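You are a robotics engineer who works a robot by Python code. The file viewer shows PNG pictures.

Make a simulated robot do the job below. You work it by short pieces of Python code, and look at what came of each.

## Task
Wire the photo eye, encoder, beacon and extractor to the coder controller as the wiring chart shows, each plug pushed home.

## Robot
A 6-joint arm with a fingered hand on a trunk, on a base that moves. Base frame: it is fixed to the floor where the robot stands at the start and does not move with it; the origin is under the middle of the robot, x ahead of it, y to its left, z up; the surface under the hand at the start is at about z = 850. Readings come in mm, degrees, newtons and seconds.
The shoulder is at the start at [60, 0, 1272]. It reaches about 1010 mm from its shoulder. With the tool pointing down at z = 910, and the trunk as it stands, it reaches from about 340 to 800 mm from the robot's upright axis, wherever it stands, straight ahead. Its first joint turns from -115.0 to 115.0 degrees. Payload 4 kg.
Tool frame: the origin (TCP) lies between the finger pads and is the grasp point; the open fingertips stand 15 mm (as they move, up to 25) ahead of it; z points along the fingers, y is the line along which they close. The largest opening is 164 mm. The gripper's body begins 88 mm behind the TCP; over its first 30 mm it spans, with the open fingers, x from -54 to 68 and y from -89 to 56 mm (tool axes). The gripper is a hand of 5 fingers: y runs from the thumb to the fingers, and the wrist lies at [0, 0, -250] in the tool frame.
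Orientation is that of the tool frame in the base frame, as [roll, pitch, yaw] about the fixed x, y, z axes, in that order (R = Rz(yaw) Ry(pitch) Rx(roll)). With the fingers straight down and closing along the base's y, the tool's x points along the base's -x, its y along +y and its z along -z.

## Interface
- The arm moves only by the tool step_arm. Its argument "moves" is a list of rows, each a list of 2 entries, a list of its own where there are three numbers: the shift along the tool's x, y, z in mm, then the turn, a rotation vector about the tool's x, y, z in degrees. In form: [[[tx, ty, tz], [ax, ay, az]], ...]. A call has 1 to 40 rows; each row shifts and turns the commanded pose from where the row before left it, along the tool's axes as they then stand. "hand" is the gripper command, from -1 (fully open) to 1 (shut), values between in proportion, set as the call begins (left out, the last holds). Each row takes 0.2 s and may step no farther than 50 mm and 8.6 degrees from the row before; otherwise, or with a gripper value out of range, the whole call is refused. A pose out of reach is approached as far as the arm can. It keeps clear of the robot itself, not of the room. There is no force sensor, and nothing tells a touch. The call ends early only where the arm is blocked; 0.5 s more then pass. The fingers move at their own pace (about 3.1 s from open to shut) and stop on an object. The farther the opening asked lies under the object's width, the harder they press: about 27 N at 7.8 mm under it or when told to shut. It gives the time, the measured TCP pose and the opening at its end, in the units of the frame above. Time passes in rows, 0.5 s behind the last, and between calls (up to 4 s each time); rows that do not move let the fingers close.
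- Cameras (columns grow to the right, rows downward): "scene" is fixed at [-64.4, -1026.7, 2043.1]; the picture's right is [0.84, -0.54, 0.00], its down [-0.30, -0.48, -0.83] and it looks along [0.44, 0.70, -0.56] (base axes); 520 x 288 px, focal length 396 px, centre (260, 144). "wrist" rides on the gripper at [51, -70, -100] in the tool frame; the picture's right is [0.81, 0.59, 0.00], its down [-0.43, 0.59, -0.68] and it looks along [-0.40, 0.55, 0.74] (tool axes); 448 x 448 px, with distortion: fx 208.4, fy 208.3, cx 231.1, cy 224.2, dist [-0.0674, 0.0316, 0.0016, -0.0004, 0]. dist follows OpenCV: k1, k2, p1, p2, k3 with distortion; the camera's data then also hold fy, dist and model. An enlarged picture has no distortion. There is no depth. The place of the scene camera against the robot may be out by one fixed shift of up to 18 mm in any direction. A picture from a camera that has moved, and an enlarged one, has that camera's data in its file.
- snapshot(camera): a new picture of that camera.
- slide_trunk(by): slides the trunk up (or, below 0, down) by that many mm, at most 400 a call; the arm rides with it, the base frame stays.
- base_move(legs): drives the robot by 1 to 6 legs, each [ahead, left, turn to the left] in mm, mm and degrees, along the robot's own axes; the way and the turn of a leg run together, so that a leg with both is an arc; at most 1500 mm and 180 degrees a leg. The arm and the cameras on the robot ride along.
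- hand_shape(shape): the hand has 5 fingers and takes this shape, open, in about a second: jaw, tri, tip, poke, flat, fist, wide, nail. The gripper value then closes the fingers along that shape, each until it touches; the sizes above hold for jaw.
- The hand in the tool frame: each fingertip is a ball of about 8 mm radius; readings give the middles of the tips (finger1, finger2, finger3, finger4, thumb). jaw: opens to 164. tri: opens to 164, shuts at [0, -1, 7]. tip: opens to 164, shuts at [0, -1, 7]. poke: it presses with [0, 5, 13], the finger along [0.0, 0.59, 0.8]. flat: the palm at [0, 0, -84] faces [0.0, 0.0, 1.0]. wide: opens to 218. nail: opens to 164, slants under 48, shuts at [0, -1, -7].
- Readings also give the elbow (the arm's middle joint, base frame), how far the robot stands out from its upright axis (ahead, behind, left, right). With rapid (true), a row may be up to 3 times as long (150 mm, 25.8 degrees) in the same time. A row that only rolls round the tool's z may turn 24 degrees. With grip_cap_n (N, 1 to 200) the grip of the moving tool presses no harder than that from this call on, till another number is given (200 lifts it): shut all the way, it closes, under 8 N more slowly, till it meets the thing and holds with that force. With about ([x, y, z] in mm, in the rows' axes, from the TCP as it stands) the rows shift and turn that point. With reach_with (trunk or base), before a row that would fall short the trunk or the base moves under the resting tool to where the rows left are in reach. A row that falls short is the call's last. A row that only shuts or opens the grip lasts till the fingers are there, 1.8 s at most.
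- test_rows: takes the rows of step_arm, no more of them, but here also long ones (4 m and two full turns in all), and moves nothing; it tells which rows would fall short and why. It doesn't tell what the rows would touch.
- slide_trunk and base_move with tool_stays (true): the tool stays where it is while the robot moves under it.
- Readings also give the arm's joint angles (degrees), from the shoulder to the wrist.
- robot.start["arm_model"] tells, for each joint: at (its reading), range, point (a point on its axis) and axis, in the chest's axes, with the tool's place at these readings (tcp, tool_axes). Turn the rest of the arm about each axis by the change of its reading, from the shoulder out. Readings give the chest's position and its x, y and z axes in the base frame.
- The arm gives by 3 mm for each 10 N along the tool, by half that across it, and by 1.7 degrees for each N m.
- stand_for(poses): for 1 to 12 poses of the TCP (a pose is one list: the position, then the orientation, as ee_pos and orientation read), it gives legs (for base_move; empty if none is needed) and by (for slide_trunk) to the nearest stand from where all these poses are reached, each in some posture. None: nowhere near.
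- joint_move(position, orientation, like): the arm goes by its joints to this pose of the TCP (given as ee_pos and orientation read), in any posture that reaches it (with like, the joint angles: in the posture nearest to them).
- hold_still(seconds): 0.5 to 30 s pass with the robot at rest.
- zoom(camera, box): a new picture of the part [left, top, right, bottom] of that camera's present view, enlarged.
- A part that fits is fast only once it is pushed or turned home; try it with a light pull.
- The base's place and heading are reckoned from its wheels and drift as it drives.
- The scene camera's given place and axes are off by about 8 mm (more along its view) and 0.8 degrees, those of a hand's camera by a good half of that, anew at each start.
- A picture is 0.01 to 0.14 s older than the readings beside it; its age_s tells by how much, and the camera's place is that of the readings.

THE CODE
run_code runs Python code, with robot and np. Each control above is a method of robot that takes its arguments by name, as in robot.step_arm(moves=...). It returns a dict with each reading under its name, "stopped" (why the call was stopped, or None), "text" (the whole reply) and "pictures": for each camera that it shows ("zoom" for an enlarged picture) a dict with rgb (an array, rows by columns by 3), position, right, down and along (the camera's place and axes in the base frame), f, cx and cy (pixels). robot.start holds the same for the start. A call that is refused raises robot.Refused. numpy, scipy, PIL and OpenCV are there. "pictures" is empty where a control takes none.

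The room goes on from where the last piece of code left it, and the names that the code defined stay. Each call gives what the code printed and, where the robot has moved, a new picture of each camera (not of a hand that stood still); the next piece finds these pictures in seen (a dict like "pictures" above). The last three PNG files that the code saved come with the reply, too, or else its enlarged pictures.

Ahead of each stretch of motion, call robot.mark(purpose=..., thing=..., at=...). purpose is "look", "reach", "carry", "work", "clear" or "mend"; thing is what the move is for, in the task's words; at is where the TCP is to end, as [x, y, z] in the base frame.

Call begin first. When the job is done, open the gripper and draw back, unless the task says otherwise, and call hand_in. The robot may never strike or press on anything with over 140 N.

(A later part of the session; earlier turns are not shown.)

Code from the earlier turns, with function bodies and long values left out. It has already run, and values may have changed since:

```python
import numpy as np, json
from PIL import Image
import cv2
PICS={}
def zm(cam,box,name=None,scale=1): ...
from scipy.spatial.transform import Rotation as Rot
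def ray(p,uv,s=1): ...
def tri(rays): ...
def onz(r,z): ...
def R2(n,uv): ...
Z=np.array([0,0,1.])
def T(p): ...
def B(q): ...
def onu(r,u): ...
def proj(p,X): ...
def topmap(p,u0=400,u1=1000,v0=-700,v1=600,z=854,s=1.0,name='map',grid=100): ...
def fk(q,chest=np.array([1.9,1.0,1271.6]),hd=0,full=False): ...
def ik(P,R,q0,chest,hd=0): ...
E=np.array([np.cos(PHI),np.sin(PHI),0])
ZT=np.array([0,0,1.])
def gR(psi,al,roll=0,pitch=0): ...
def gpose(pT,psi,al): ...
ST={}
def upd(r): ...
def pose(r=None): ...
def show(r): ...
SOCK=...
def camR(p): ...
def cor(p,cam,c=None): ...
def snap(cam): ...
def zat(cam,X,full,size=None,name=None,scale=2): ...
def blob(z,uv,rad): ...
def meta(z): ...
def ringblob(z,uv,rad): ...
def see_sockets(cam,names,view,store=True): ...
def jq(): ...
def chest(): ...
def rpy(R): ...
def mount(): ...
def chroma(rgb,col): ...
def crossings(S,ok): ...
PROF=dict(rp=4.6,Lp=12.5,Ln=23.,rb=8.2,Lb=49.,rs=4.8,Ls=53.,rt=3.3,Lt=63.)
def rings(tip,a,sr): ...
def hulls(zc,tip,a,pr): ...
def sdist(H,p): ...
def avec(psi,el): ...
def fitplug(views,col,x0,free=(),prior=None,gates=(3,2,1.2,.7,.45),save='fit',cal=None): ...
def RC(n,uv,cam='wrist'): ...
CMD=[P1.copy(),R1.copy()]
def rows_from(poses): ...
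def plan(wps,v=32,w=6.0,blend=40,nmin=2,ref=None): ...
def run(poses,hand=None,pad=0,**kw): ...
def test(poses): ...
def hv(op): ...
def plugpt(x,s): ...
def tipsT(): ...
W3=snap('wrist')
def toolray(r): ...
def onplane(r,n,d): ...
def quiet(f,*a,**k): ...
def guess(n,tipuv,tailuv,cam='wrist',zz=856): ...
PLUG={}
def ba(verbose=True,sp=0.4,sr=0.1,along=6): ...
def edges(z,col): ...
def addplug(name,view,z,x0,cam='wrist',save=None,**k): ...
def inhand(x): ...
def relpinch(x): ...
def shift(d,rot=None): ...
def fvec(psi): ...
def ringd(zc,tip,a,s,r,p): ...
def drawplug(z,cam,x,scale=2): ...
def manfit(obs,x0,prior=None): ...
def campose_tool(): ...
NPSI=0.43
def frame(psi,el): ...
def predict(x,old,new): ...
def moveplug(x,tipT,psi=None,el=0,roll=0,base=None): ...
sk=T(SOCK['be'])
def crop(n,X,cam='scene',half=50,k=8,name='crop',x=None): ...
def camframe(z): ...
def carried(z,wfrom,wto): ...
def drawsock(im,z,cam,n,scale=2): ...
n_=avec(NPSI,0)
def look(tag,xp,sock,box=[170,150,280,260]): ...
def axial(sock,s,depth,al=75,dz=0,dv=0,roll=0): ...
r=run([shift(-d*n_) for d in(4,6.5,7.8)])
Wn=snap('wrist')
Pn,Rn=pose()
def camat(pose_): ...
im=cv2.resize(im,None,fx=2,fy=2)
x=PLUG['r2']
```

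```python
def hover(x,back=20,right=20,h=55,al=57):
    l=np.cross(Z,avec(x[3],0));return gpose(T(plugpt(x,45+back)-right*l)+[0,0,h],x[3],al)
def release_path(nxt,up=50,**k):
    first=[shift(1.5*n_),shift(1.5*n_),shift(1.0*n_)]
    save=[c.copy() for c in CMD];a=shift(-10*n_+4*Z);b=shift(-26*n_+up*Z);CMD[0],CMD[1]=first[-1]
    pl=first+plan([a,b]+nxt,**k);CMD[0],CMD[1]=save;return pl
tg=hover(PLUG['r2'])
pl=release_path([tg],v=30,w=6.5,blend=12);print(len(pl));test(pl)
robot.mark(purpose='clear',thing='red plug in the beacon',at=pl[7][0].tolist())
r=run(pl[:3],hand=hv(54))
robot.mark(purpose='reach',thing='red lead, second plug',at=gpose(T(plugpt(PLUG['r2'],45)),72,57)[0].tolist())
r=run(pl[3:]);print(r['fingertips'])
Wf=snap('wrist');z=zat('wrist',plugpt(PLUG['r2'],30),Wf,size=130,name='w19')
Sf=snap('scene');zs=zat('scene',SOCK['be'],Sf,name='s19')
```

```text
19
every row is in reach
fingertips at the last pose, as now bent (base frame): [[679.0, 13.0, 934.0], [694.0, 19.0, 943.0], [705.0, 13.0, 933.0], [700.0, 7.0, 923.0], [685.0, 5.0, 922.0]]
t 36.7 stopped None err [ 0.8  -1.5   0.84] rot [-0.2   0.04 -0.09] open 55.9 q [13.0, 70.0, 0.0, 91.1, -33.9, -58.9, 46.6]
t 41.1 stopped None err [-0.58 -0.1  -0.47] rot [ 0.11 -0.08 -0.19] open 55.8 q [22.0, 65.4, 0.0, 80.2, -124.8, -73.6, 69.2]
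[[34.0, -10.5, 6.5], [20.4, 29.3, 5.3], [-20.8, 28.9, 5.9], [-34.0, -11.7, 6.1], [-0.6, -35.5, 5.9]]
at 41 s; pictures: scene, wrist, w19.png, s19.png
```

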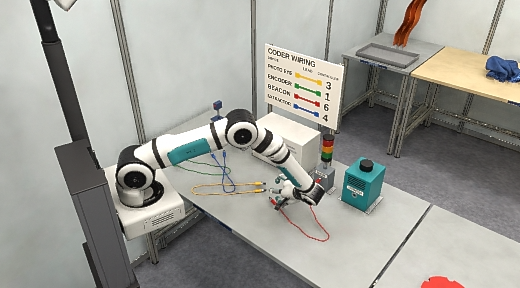

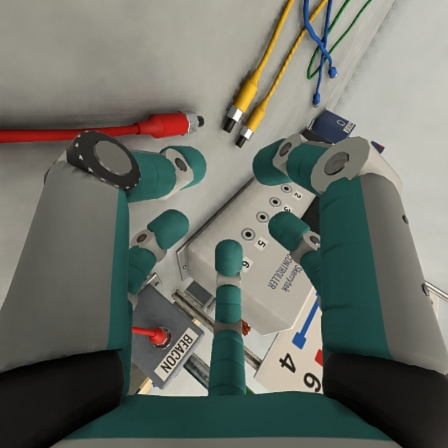

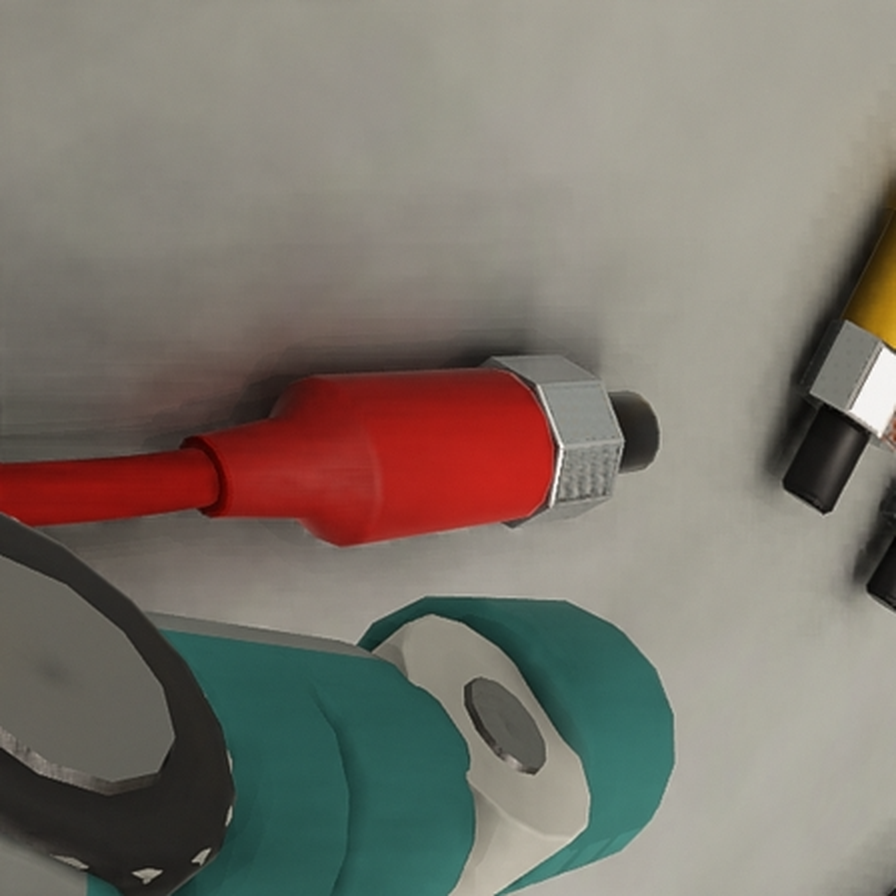

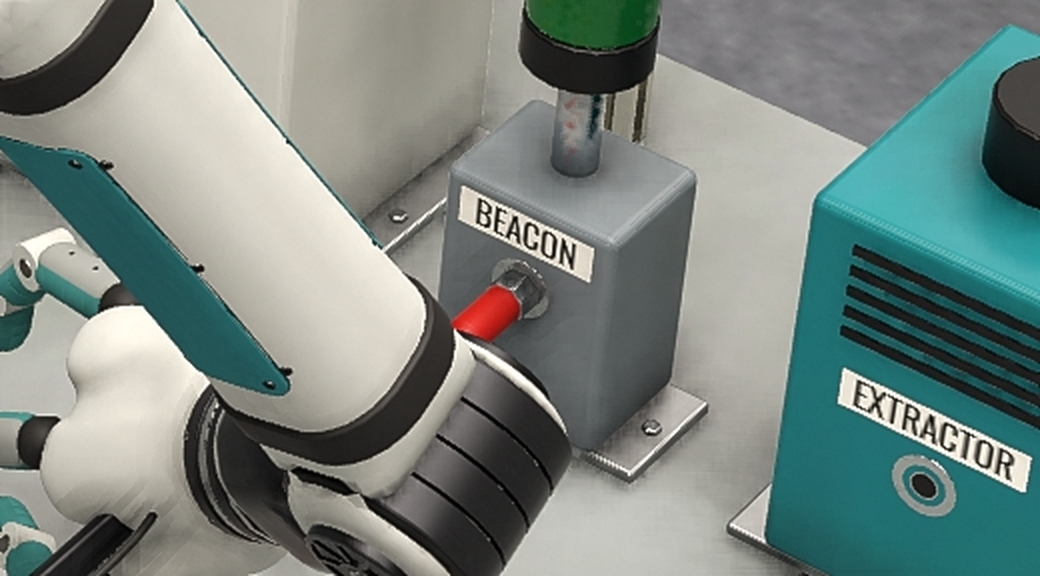

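```python
def seated(sock,col,cams=('scene',),save='fit'):
    sk=T(SOCK[sock]);vs=[]
    for c in cams:
        F=snap(c);vs.append((zat(c,SOCK[sock]-20*n_,F,size=None if c=='scene' else max(75,F['f']*90/np.linalg.norm(SOCK[sock]-F['position']))),c))
    x,_=fitplug(vs,col,np.r_[sk+[12.5,0,0],NPSI,0.5],gates=(2,1.2,.8,.6),prior=lambda y:[(y[1]-sk[1])*30,(y[2]-sk[2])*30,(y[3]-NPSI)*2,y[4]*1],save=save)
    print(sock,'depth',round(x[0]-sk[0],2));return x
_=seated('be','r',('scene','wrist'),save='f1')
ZP=857.0
def ontable(z,col,x0,cam='wrist',save='fit',gates=(3,2,1.2,.7,.45),zp=None):
    zp=zp or ZP
    x,_=fitplug([(z,cam)],col,x0,prior=lambda y:[(y[2]-zp)*10,(y[4]-0.2)*4],save=save,gates=gates);return x
xr2=ontable(PICS['w19'],'r',PLUG['r2'])
```

```text
plug [ 872.3  -264.11  919.07    0.3     2.2 ] {} n [(101, 0), (373, 0)] med 0.64
be depth 13.56
plug [ 665.8  -126.27  856.88   71.94   -0.01] {} n [(508, 47)] med 0.31
at 41 s; pictures: f1.png, fit.png
```

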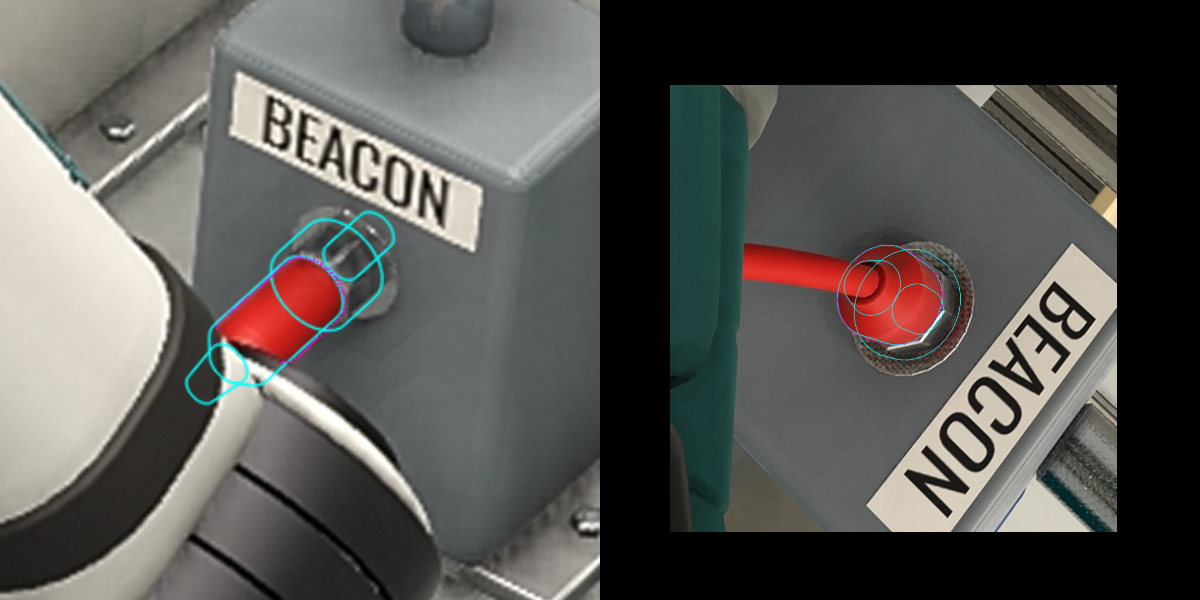

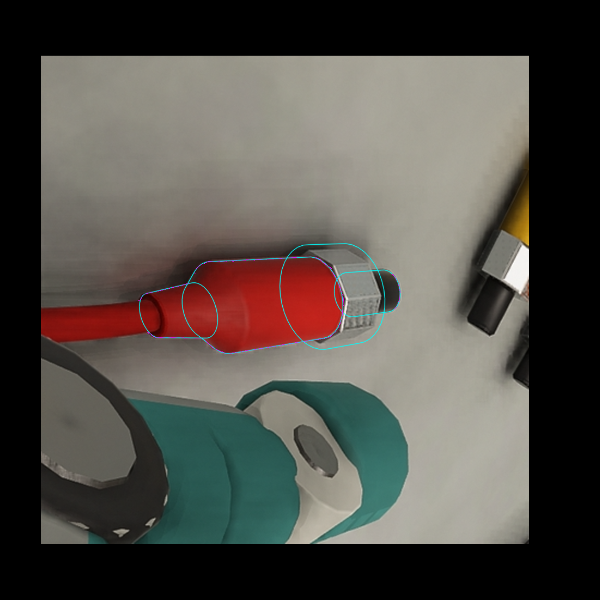

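```python
FAZ=np.radians([-18,54,126,198,270])
def handcaps(rt):
    caps=[]
    for a,r_ in zip(FAZ,rt):
        d=np.array([np.cos(a),np.sin(a),0]);k=(r_-18)/17
        pts=[45*d-88*ZT,(56+7*k)*d-42*ZT,(35+14.5*k)*d-(9+3*k)*ZT,r_*d+6*ZT]
        caps+=[(pts[0],pts[1],11),(pts[1],pts[2],10.5),(pts[2],pts[3],9.8)]
    caps+=[(np.array([0,0,-125.]),np.array([0,0,-126.]),56),(np.array([0,0,-150.]),np.array([0,0,-250.]),45)]
    return caps
def segd(p,q,a,b):
    t=np.linspace(0,1,25)[:,None];X=a+t*(b-a);d=q-p;s=np.clip(((X-p)@d)/(d@d),0,1);return np.linalg.norm(X-p-s[:,None]*d,axis=1).min()
def clear(pose_,X,C,rt):
    P,R=pose_;x=R.T@(X-P);c=R.T@(C-P);d=c-x;c=x+d*min(1,500/np.linalg.norm(d))*0.9
    return min(segd(x,c,a,b)-r_ for a,b,r_ in handcaps(rt))
SC=cor(Sf,'scene')['position']
def inspose(sock,d,alrel=45,roll=0,yaw=9):
    R=Rot.from_rotvec(np.radians(roll)*n_).as_matrix()@gR(NPSI-yaw,alrel)
    ref=(17.5*E+9*ZT);return SOCK[sock]+(d-44)*n_-R@ref,R
for sock in['s6','ex','s4','s3','s1','enc','pe']:
    out=[]
    for roll in range(-40,41,10):
        ps=inspose(sock,-3,roll=roll)
        az=np.degrees(np.arctan2(ps[0][1]-22,ps[0][0]-72))
        q,e=ik(*ps,np.array([-az,55,95,(az-16)*1.5-roll*2,-30,36+roll]),chest())
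        out.append('%d:%.0f/%.0f(j%d,%d)'%(roll,clear(ps,SOCK[sock]-5*n_,SC,[18]*5),clear(ps,SOCK[sock]-22*n_,SC,[18]*5),q[3],q[4]))
    print(sock,' '.join(out))
```

```text
s6 -40:6/3(j53,-47) -30:2/1(j48,-38) -20:-2/-1(j39,-30) -10:-9/-3(j24,-23) 0:-8/-2(j0,-18) 10:-8/-3(j-31,-18) 20:-4/-9(j-55,-23) 30:-20/-27(j-69,-30) 40:-32/-43(j-77,-38)
ex -40:-0/2(j15,-31) -30:-5/-0(j4,-22) -20:-9/-1(j-20,-14) -10:-4/-0(j-65,-13) 0:-8/2(j-96,-20) 10:-12/-15(j-110,-29) 20:-29/-33(j-116,-39) 30:-43/-52(j-119,-50) 40:-36/-41(j-121,-62)
s4 -40:8/4(j65,-49) -30:4/2(j61,-41) -20:-0/-1(j54,-33) -10:-7/-3(j41,-25) 0:-8/-3(j21,-20) 10:-7/-3(j-8,-18) 20:-3/-8(j-35,-21) 30:-14/-21(j-52,-28) 40:-27/-37(j-62,-36)
s3 -40:8/4(j72,-50) -30:4/2(j68,-42) -20:0/-1(j61,-34) -10:-6/-3(j50,-26) 0:-9/-3(j31,-20) 10:-7/-3(j2,-18) 20:-3/-10(j-25,-21) 30:-11/-18(j-43,-27) 40:-24/-34(j-54,-34)
s1 -40:10/5(j84,-53) -30:6/3(j81,-45) -20:2/-0(j76,-37) -10:-4/-3(j68,-29) 0:-9/-4(j52,-22) 10:-7/-4(j26,-18) 20:-2/-11(j-4,-19) 30:-6/-12(j-27,-24) 40:-19/-28(j-40,-32)
enc -40:12/6(j102,-61) -30:8/4(j102,-53) -20:4/1(j100,-44) -10:0/-3(j95,-35) 0:-6/-5(j86,-26) 10:-7/-4(j69,-19) 20:-0/-10(j37,-16) 30:-5/-3(j3,-18) 40:-10/-19(j-17,-25)
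pe -40:14/7(j114,-73) -30:10/5(j119,-69) -20:6/2(j120,-58) -10:3/-2(j118,-47) 0:-3/-6(j114,-36) 10:-5/-6(j107,-26) 20:1/-11(j89,-18) 30:-3/-2(j52,-13) 40:-8/-11(j11,-16)
at 41 s; pictures: none, as the robot has not moved
```

```python
PREF=24.27*E+7*ZT
def pickpose(x,z,s=45.5,left=0.5,al=57):
    l=np.cross(Z,avec(x[3],0));p=plugpt(x,s)+left*l;R=gR(x[3],al)
    return np.array([p[0],p[1],z])-R@PREF,R
def straddle(x,col,tag):
    r=run(plan([pickpose(x,884),pickpose(x,866)],v=18,blend=6))
    z=zm('wrist',[140,140,270,270],'w'+tag,2)
    y=ontable(z,col,x,gates=(2,1.2,.7,.45));relpinch(y);return y
xr2b=straddle(xr2,'r','20')
```

```text
t 42.6 stopped None err [ 1.07 -0.67  0.53] rot [ 0.15 -0.21  0.27] open 55.8 q [20.9, 68.9, 0.0, 82.3, -122.4, -70.1, 64.7]
plug [ 666.6  -128.55  857.79   71.94   -0.23] {} n [(351, 46)] med 0.32
f1 s,left,up [25.2 34.5 38.8]
f2 s,left,up [13.   0.2 60. ]
f3 s,left,up [ 25.5 -33.   39.1]
f4 s,left,up [ 47.3 -20.    4.7]
th s,left,up [47.5 21.   5. ]
at 43 s; pictures: scene, wrist, w20.png, fit.png
```

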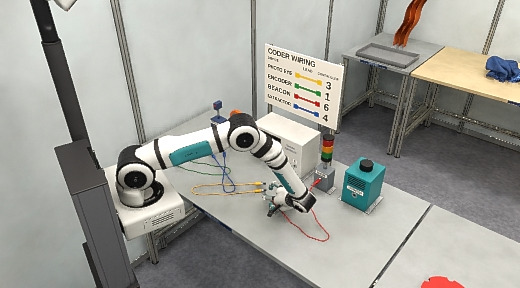

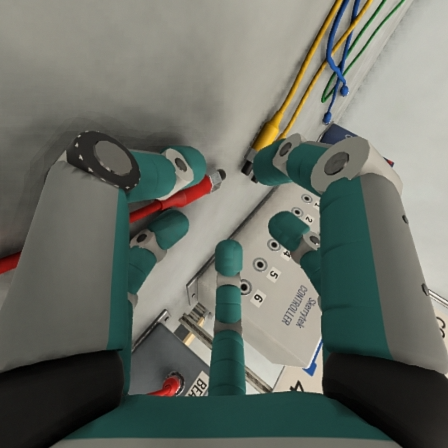

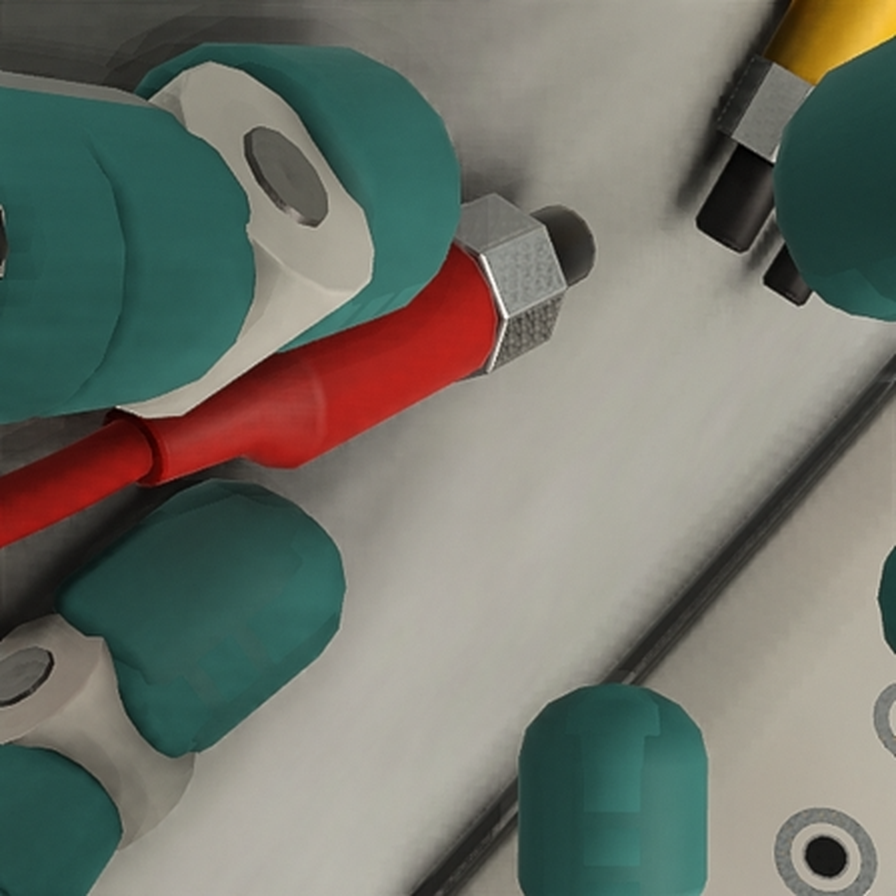

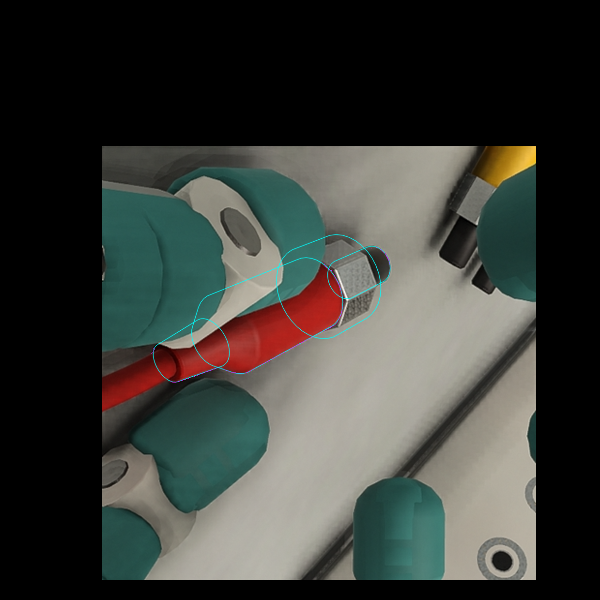

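```python
def pinch(x,tag,back=1.0,left=0.0,op=26.5,dz=0):
    a=avec(x[3],0);l=np.cross(Z,a)
    r=run([shift(-3.8*Z-back/2*a+left/2*l),shift((-7.7+dz)*Z-back*a+left*l)],hand=hv(42));relpinch(x)
    r=run([shift(-2.8*Z),shift(-3.6*Z)],hand=hv(op));print(r['fingertips']);relpinch(x)
    return zm('wrist',[170,160,260,250],'w'+tag,2)
z=pinch(xr2b,'21')
```

```text
t 43.5 stopped None err [-1.65 -0.81 -0.67] rot [ 0.03 -0.27  0.22] open 43.5 q [21.0, 69.9, 0.0, 81.7, -122.4, -69.7, 64.2]
f1 s,left,up [32.  24.4 27.2]
f2 s,left,up [24.1  3.1 40.5]
f3 s,left,up [ 31.9 -17.7  28.2]
f4 s,left,up [ 45.1 -10.4   7.3]
th s,left,up [45.5 17.1  4.3]
t 44.6 stopped None err [ 0.09 -0.59  1.03] rot [ 0.15 -0.21  0.27] open 31.2 q [21.0, 70.4, 0.0, 81.1, -122.3, -69.9, 64.2]
[[5.1, -2.9, -3.6], [7.2, 7.0, -1.1], [-2.9, 6.4, -2.6], [-9.5, -2.8, -0.8], [-0.1, -12.7, 0.8]]
f1 s,left,up [40.6  7.5 24.4]
f2 s,left,up [33.5  3.5 30.9]
f3 s,left,up [38.1 -4.4 26.3]
f4 s,left,up [42.7 -4.4 15.8]
th s,left,up [42.8  9.  12.8]
at 45 s; pictures: scene, wrist, w21.png
```

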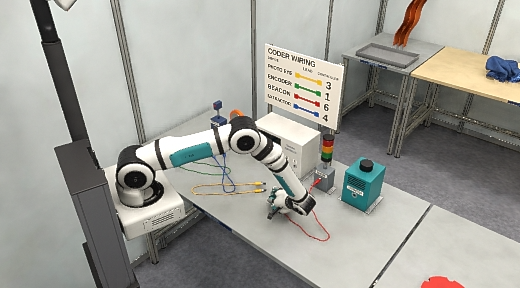

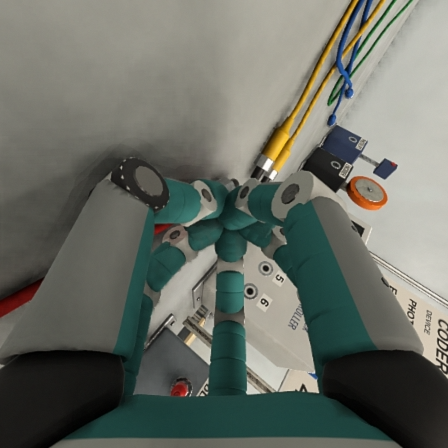

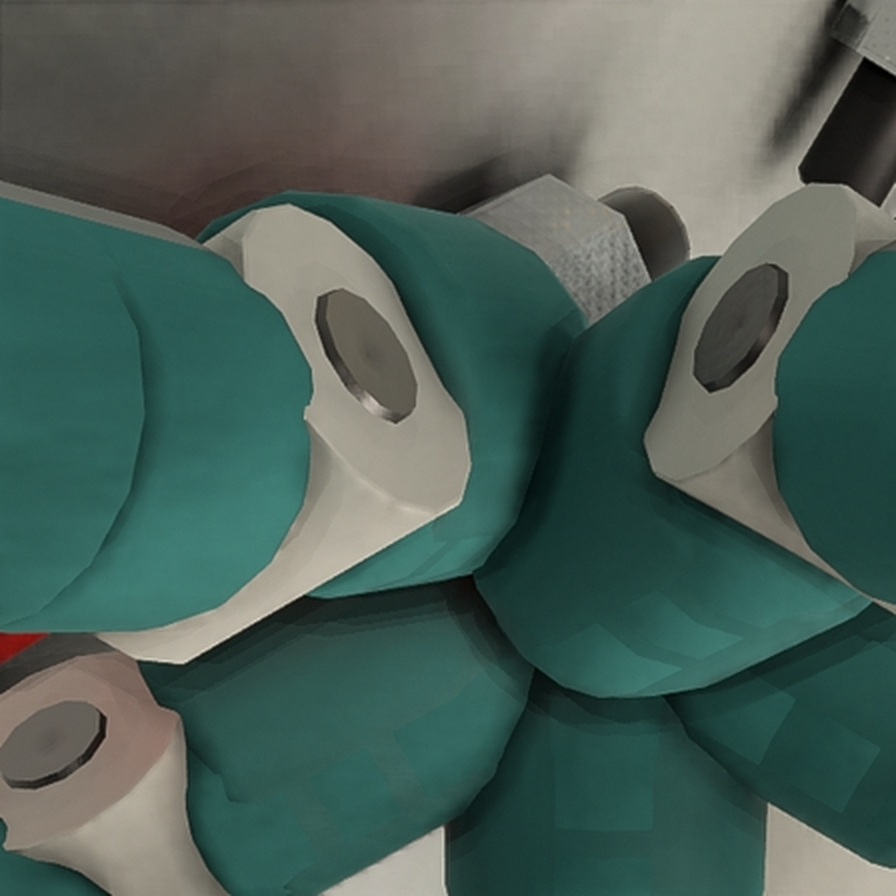

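```python
robot.mark(purpose='mend',thing='red lead, second plug',at=(CMD[0]+11*Z).tolist())
r=run([shift(10*Z),shift(12*Z),shift(12*Z)],hand=hv(52));print(r['fingertips'])
z=zm('wrist',[140,140,270,270],'w22',2)
xr2c=ontable(z,'r',xr2b,gates=(3,2,1.2,.7,.45));relpinch(xr2c)
```

```text
t 45.7 stopped None err [-0.17 -0.41 -0.17] rot [ 0.19 -0.12  0.17] open 50.8 q [20.9, 68.7, 0.0, 82.5, -122.5, -70.0, 64.6]
[[31.3, -9.9, 6.3], [20.2, 27.2, 6.6], [-20.2, 27.2, 7.3], [-31.4, -11.2, 6.5], [0.3, -33.5, 6.8]]
plug [ 669.69 -125.66  858.45   72.42   -0.07] {} n [(353, 43)] med 0.43
f1 s,left,up [30.3 35.5 37.5]
f2 s,left,up [17.5  4.7 57.1]
f3 s,left,up [ 29.9 -28.   36.8]
f4 s,left,up [ 50.9 -14.4   5.6]
th s,left,up [50.1 24.3  5.8]
at 46 s; pictures: scene, wrist, w22.png, fit.png
```

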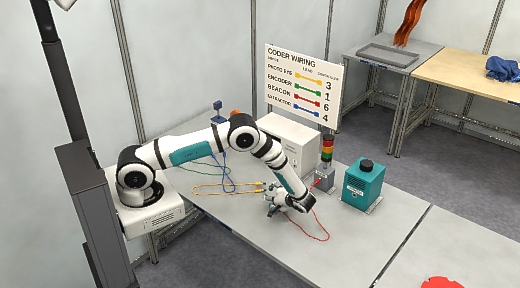

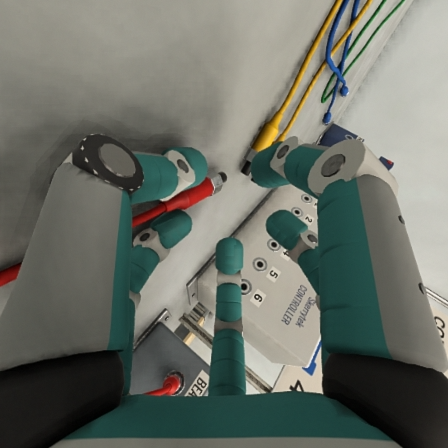

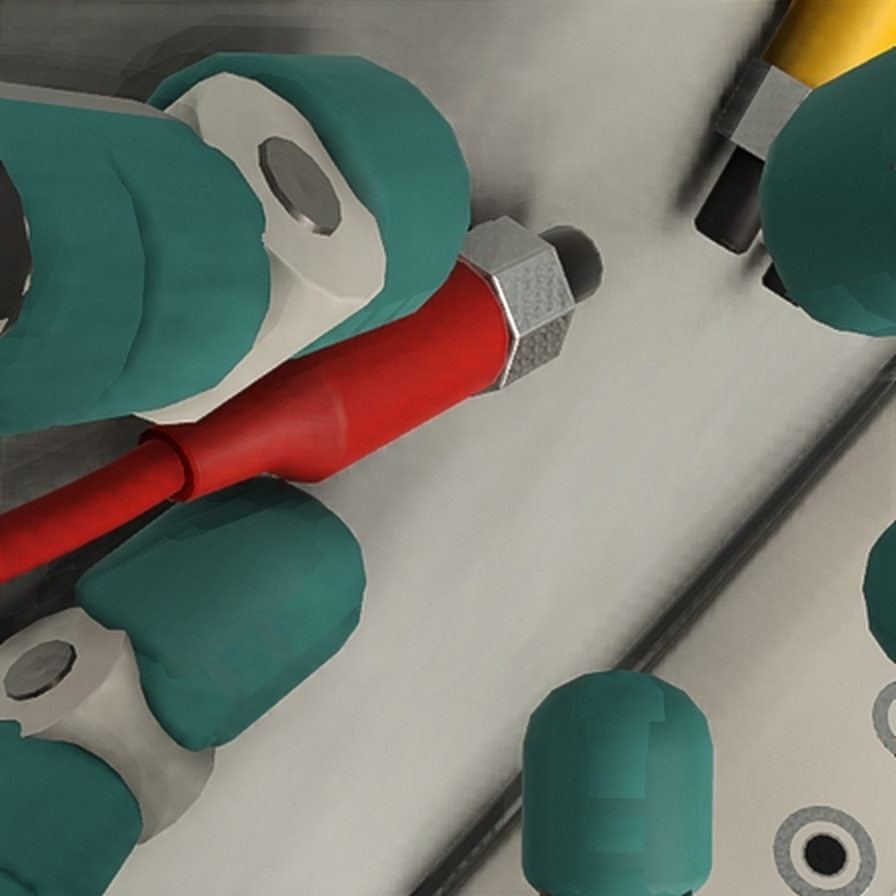

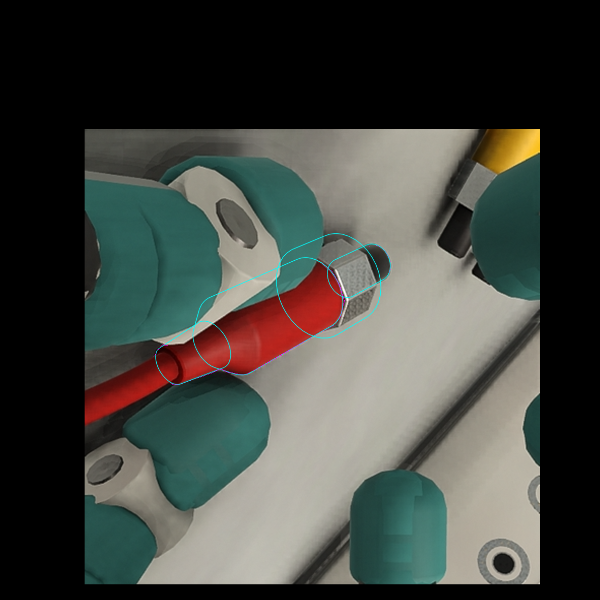

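```python
MS=[(robot.start['pictures']['wrist'],pose(robot.start)),(PICS['w22'],pose())]
MP=np.array([51.1,-69.9,-99.9])
MR=Rot.from_matrix([np.array([[0.8086,0.5885,-0.0011],[-0.4338,0.5948,-0.6767],[-0.3977,0.5477,0.7361]]).T,np.array([[0.8078,0.5894,-0.0036],[-0.4366,0.594,-0.6757],[-0.3961,0.5474,0.7373]]).T,pose()[1].T@camframe(PICS['w22'])[1]]).mean().as_matrix()
print(MR.T.round(4).tolist(), pose()[1].T@(PICS['w22']['position']-pose()[0]))
def toolfromcam(z):
    Pc,Rc=camframe(z);R=Rc@MR.T;return Pc-R@MP,R
def camfromtool(z,ps):
    q=dict(z);q['position']=ps[0]+ps[1]@MP;q['right'],q['down'],q['along']=(ps[1]@MR).T;return q
def relp(x,z,tips=None):
    P,R=toolfromcam(z);tp=np.array([T(P+R@np.array(t)) for t in (tips or ST['fingertips'])]);a=T(avec(x[3],x[4]));l=np.cross([0,0,1],a);l/=np.linalg.norm(l);up=np.cross(a,l)
    o=np.array([[-(t-x[:3])@a,(t-x[:3])@l,(t-x[:3])@up] for t in tp]);print(' '.join('%s(%.1f,%.1f,%.1f)'%(n,*v) for n,v in zip(['f1','f2','f3','f4','th'],o)));return o
P,R=toolfromcam(PICS['w22']);print('cam-derived minus cmd',T(P-CMD[0]),np.degrees(Rot.from_matrix(R@CMD[1].T).as_rotvec()))
zc=camfromtool(PICS['w22'],CMD)
for zp in(856.5,857.5,858.5):
    y,_=fitplug([(zc,'wrist')],'r',xr2c,prior=lambda y:[(y[2]-zp)*300,(y[4]-0.2)*4],save=None,gates=(2,1,.6));relp(y,zc)
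y,_=fitplug([(zc,'wrist')],'r',xr2c,prior=lambda y:[(y[4]-0.2)*4],save=None,gates=(2,1,.6));relp(y,zc)
```

```text
[[0.8081, 0.589, -0.0019], [-0.435, 0.5947, -0.6761], [-0.3971, 0.5472, 0.7368]] [  51.65  -69.78 -101.51]
cam-derived minus cmd [-0.89 -1.39  0.94] [ 0.13 -0.11  0.18]
plug [ 672.36 -122.81  856.5    72.91    0.08] {} n [(354, 44)] med 0.44
f1(32.9,37.4,39.7) f2(20.3,6.4,59.2) f3(33.2,-26.1,38.9) f4(54.2,-12.2,7.8) th(53.0,26.5,8.2)
plug [ 670.43 -124.55  857.5    72.18   -0.23] {} n [(358, 44)] med 0.46
f1(31.3,35.6,38.5) f2(18.5,4.8,58.1) f3(30.9,-27.8,37.8) f4(51.8,-14.2,6.5) th(51.1,24.5,6.9)
plug [ 668.49 -126.28  858.5    71.49   -0.55] {} n [(352, 43)] med 0.66
f1(29.7,34.0,37.4) f2(16.6,3.3,57.0) f3(28.5,-29.5,36.6) f4(49.4,-16.1,5.3) th(49.2,22.6,5.6)
plug [ 670.64 -124.35  857.39   72.29   -0.19] {} n [(363, 44)] med 0.46
f1(31.4,35.8,38.7) f2(18.7,5.0,58.2) f3(31.1,-27.6,37.9) f4(52.1,-14.0,6.7) th(51.3,24.8,7.0)
at 46 s; pictures: none, as the robot has not moved
```

```python
xr2c=y.copy();a=avec(xr2c[3],0);l=np.cross(Z,a)
r=run([shift(-4*l+3.5*a-0.5*Z),shift(-4.3*l+3.8*a-3.7*Z)])
r=run([shift(-3.0*Z),shift(-4.8*Z)],hand=hv(39),grip_cap_n=5,pad=1);print(r['fingertips'])
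z=zm('wrist',[160,150,270,260],'w23',2)
y,_=fitplug([(z,'wrist')],'r',xr2c,prior=lambda y:[(y[2]-858)*3,(y[4]-0.2)*2],gates=(3,2,1,.6));_=relp(y,z)
```

```text
t 46.3 stopped None err [-0.03  1.12  0.13] rot [ 0.19 -0.12  0.17] open 50.8 q [20.4, 69.3, 0.0, 81.7, -122.1, -69.9, 64.9]
t 47.4 stopped None err [ 0.65 -0.12 -0.57] rot [ 0.07 -0.18  0.22] open 38.7 q [20.4, 70.1, 0.0, 81.1, -122.1, -69.8, 64.8]
[[26.4, -9.0, 5.8], [15.3, 22.0, 7.4], [-15.6, 21.0, 6.3], [-24.8, -6.9, 5.6], [-0.5, -27.5, 6.6]]
plug [ 669.46 -126.72  858.3    72.41   -0.28] {} n [(361, 30)] med 0.39
f1(28.5,26.7,28.6) f2(17.2,-0.5,43.5) f3(28.5,-25.0,28.2) f4(44.2,-16.1,5.0) th(44.5,15.7,2.3)
at 47 s; pictures: scene, wrist, w23.png, fit.png
```

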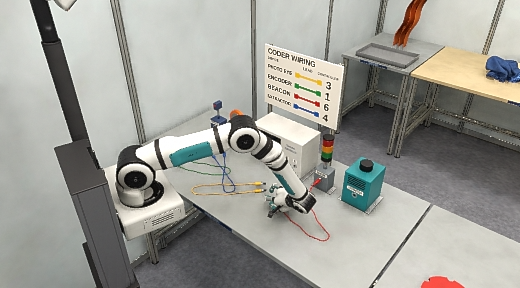

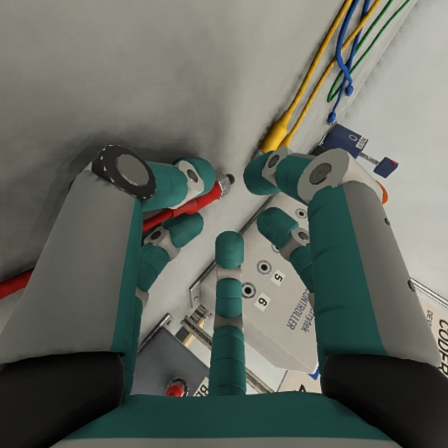

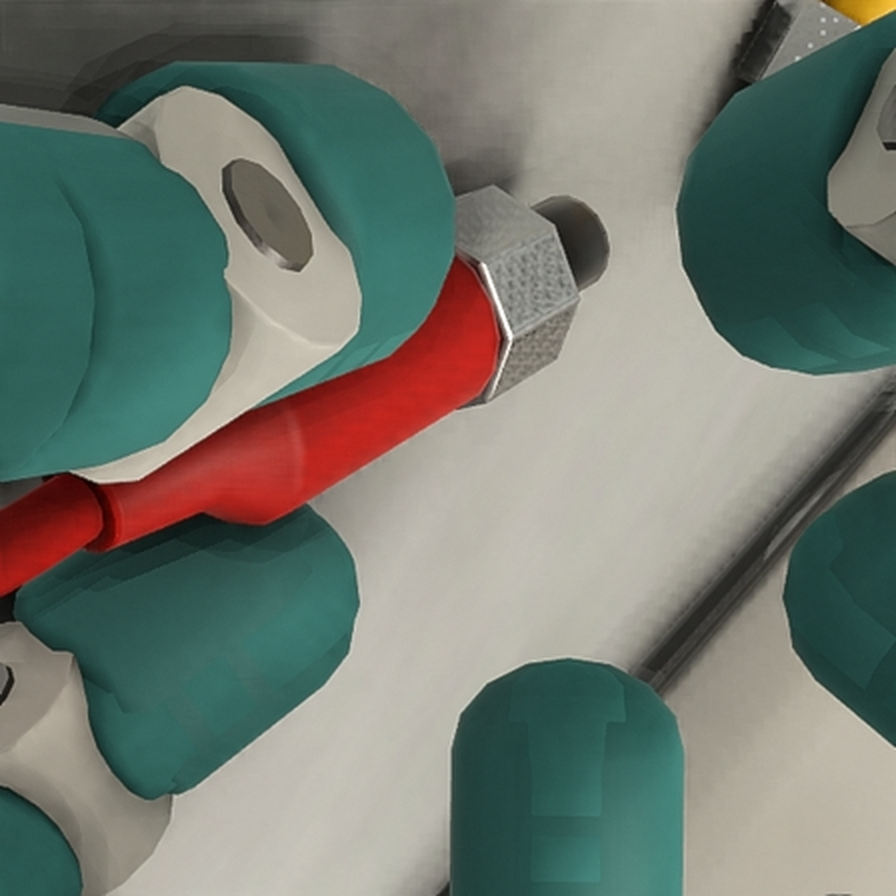

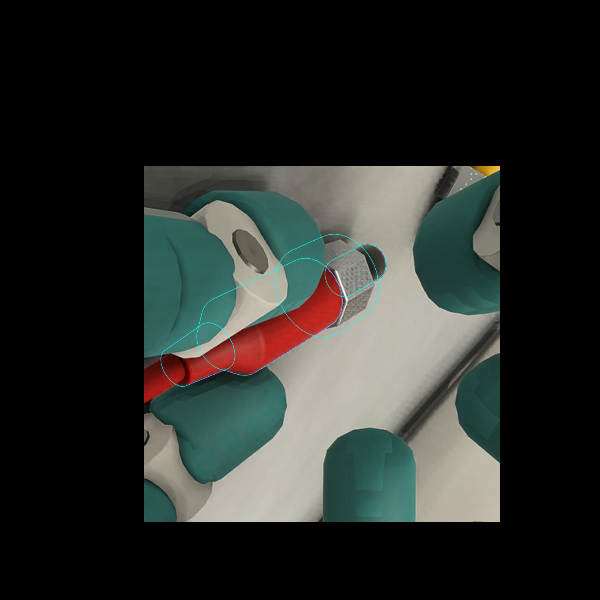

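```python
r=run([shift(-1.8*Z),shift(-3.0*Z)],hand=hv(27),pad=1);print(r['fingertips'])
z=zm('wrist',[160,150,270,260],'w24',2)
y,_=fitplug([(z,'wrist')],'r',y,prior=lambda y:[(y[2]-859)*2,(y[4]-0.2)*1],gates=(3,2,1,.6));_=relp(y,z)
```

```text
t 48.5 stopped None err [-1.18 -0.32  0.13] rot [ 0.11 -0.09  0.22] open 30.3 q [20.4, 70.6, 0.0, 80.8, -122.0, -69.7, 64.7]
[[16.9, -4.5, 4.3], [9.8, 12.2, 2.1], [-9.0, 12.6, 3.1], [-19.9, -2.1, 5.0], [-0.2, -21.0, 6.1]]
plug [ 668.24 -123.31  858.5    75.58   -0.6 ] {} n [(324, 28)] med 0.28
f1(32.1,17.3,24.2) f2(29.9,1.7,33.4) f3(35.8,-13.5,23.8) f4(43.9,-13.2,7.3) th(43.4,13.8,3.5)
at 49 s; pictures: scene, wrist, w24.png, fit.png
```

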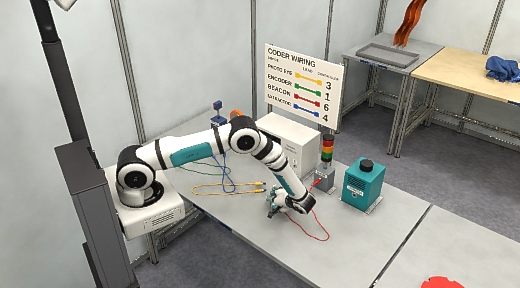

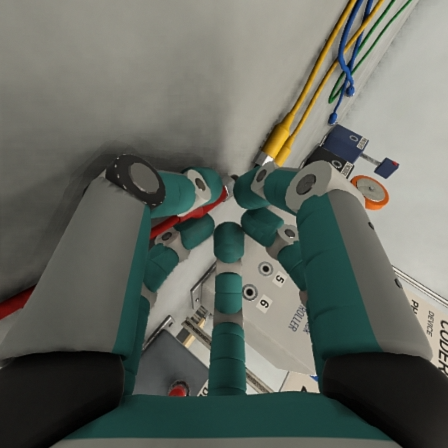

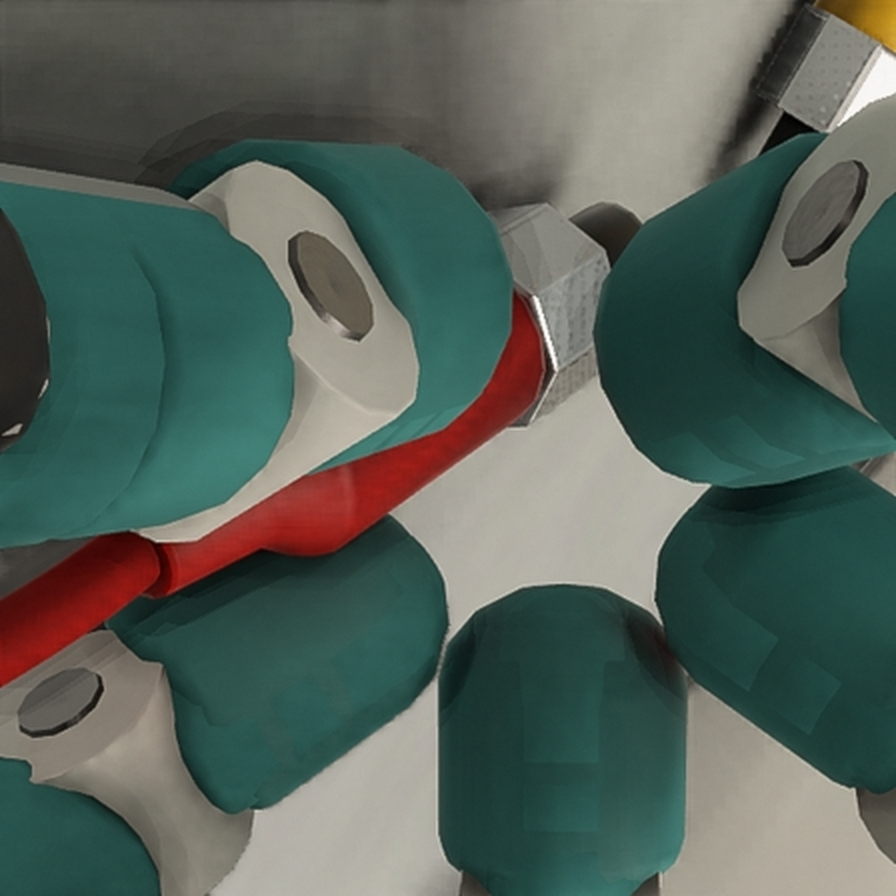

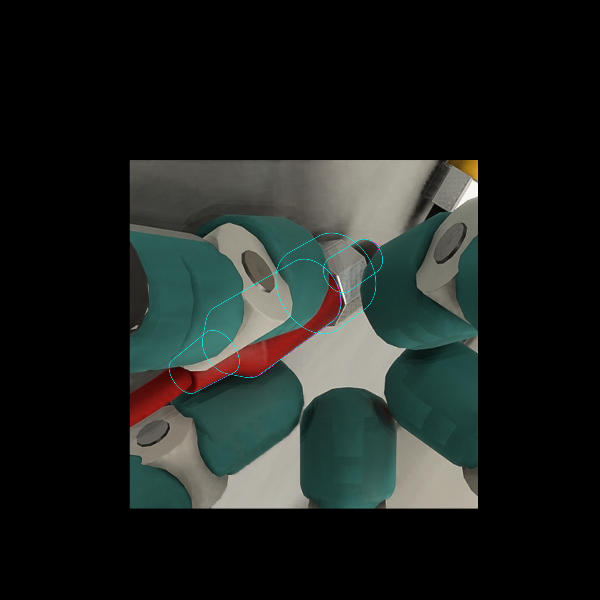

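```python
def creep(x,z,deg):
    P,R=toolfromcam(z);t=[P+R@np.array(ST['fingertips'][i]) for i in(3,4)];ax=(t[0]-t[1]);ax/=np.linalg.norm(ax)
    c=plugpt(x,44);D=Rot.from_rotvec(np.radians(deg)*ax).as_matrix();a=T(D@avec(x[3],x[4]))
    return np.r_[T(c+D@(B(x[:3])-c)),np.degrees(np.arctan2(a[1],a[0])),np.degrees(np.arcsin(a[2]))]
def tocmd(x,z): return predict(x,toolfromcam(z),tuple(CMD))
def carry(y,z,sock,via=(),stand=14,roll=-32,cr=8,seat=2.6,lift=35,v=34,w=7.8,go=True):
    xh=tocmd(creep(y,z,cr),z);old=tuple(c.copy() for c in CMD);sk=T(SOCK[sock])
    tg=moveplug(xh,sk+[-stand,0,0],roll=roll)
    first=[shift(-seat*Z)] if seat else []
    vs=[moveplug(xh,p,psi=ps,el=e,roll=ro) for p,ps,e,ro in via]
    up=shift(lift*Z)
    if seat: CMD[0],CMD[1]=first[0]
    pl=first+plan([up]+vs+[tg],v=v,w=w,blend=22,ref=18*E+7*ZT);CMD[0],CMD[1]=old
    print(len(pl),'rows');test(pl)
    if not go: return pl
    r=run(pl);print(r['fingertips'])
    return predict(xh,old,tuple(CMD))
def look(tag,xp,sock,box=[160,140,290,270]):
    zm('wrist',box,'w'+tag,2);S=snap('scene');zat('scene',SOCK[sock],S,name='s'+tag);crop('s'+tag,plugpt(xp,20),name='s'+tag+'c')
def overlay(tag,xp,sock):
    a=drawsock(drawplug(PICS['w'+tag],'wrist',xp),PICS['w'+tag],'wrist',sock)[:800];b=drawsock(drawplug(PICS['s'+tag+'c'],'scene',xp,2),PICS['s'+tag+'c'],'scene',sock)
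    bb=np.zeros((800,800,3),np.uint8);bb[:b.shape[0],:b.shape[1]]=b
    Image.fromarray(np.hstack([a,bb])).save('ov.png')
print(creep(y,z,8))
robot.mark(purpose='carry',thing='red lead, second plug to controller socket 6',at=(SOCK['s6']-50*n_+15*Z).tolist())
xp=carry(y,z,'s6')
look('25',xp,'s6');overlay('25',xp,'s6')
```

```text
[ 667.31 -123.45  864.57   76.72    7.32]
15 rows
every row is in reach
fingertips at the last pose, as now bent (base frame): [[808.0, 141.0, 929.0], [815.0, 132.0, 945.0], [812.0, 112.0, 946.0], [804.0, 104.0, 933.0], [798.0, 123.0, 915.0]]
t 52.7 stopped None err [0.05 0.43 0.32] rot [ 0.03  0.16 -0.06] open 27.3 q [-17.1, 56.1, 0.0, 105.1, 36.3, -43.2, -15.5]
[[19.7, -7.0, 6.7], [13.3, 16.7, 6.1], [-12.1, 16.6, 6.4], [-20.2, -6.4, 4.7], [-0.2, -21.8, 7.7]]
at 53 s; pictures: scene, wrist, s25.png, s25c.png, ov.png
```

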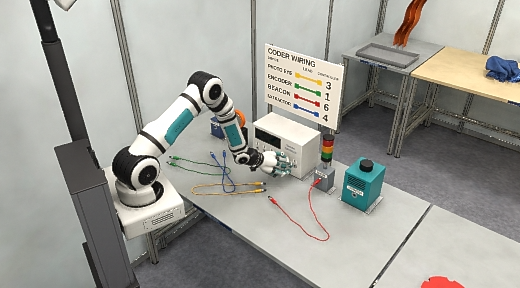

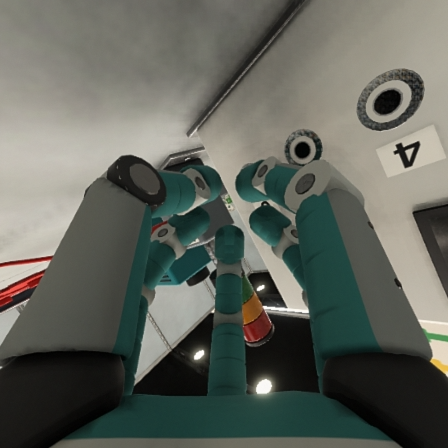

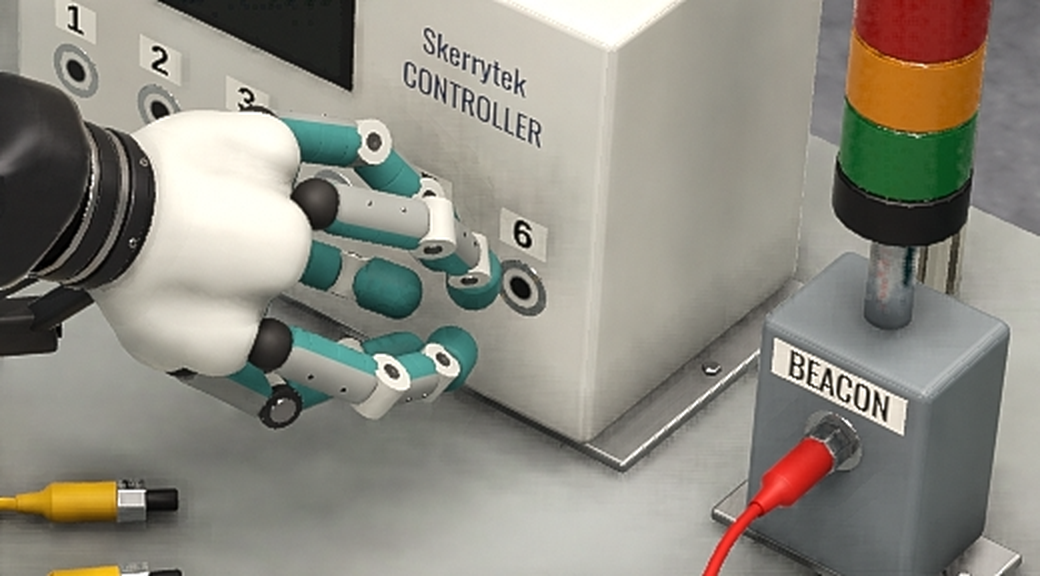

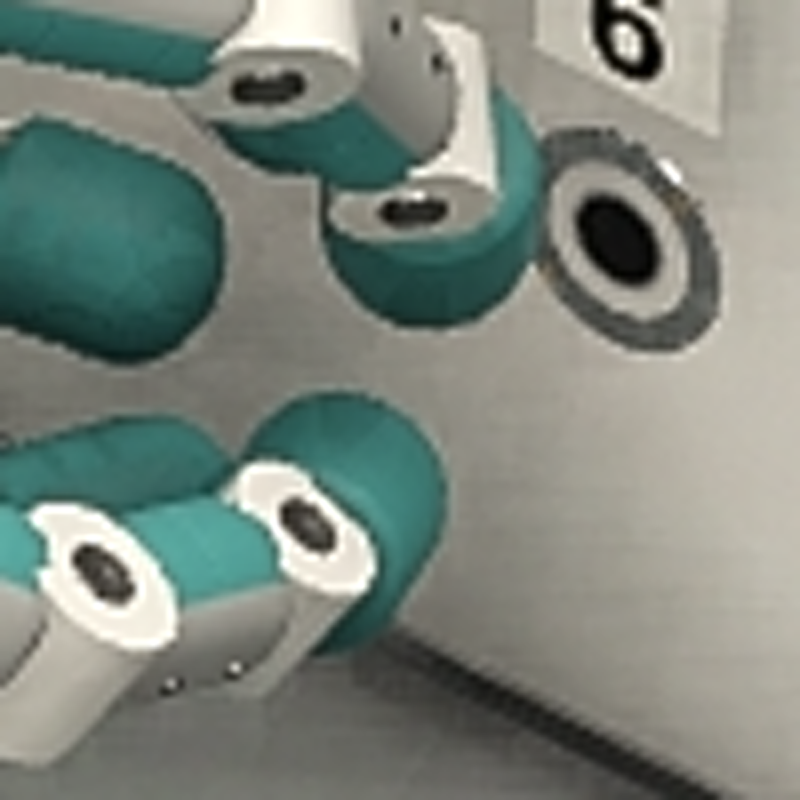

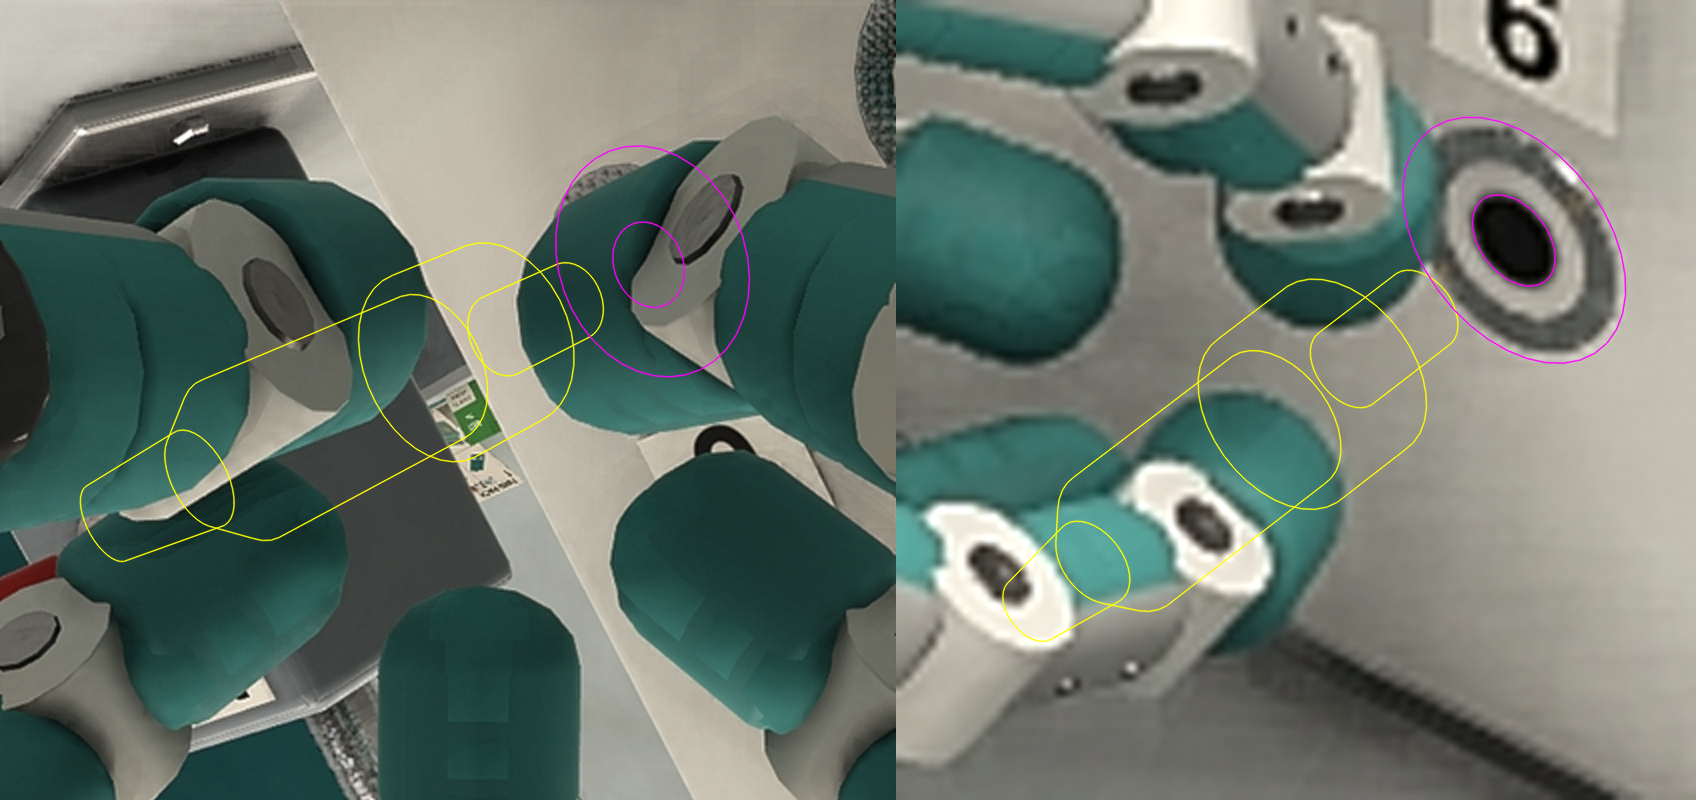

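```python
_=see_sockets('wrist',['s4','s5'],'w25')
Sf=snap('scene');zs=zat('scene',plugpt(xr2c,30),Sf,name='s26')
ZP=857.4
xs=ontable(zs,'r',xr2c,cam='scene',gates=(4,3,2,1.2,.8))
xs_y2=ontable(zs,'y',PLUG['y2'],cam='scene',gates=(2,1.2,.8),save=None);print(PLUG['y2'])
```

```text
s4 px off [-13.4   9. ] on panel [856.98 -29.11 919.15]
s5 px off [-13.1   7.7] on panel [857.33 -75.8  919.06]
plug [ 668.02 -121.79  857.39   75.29   -0.06] {} n [(155, 32)] med 0.34
plug [693.24 -86.89 857.4  -41.76   0.09] {} n [(141, 46)] med 0.21
[693.21 -86.88 857.25 -42.38   0.49]
at 53 s; pictures: sock_wrist.png, s26.png, fit.png
```

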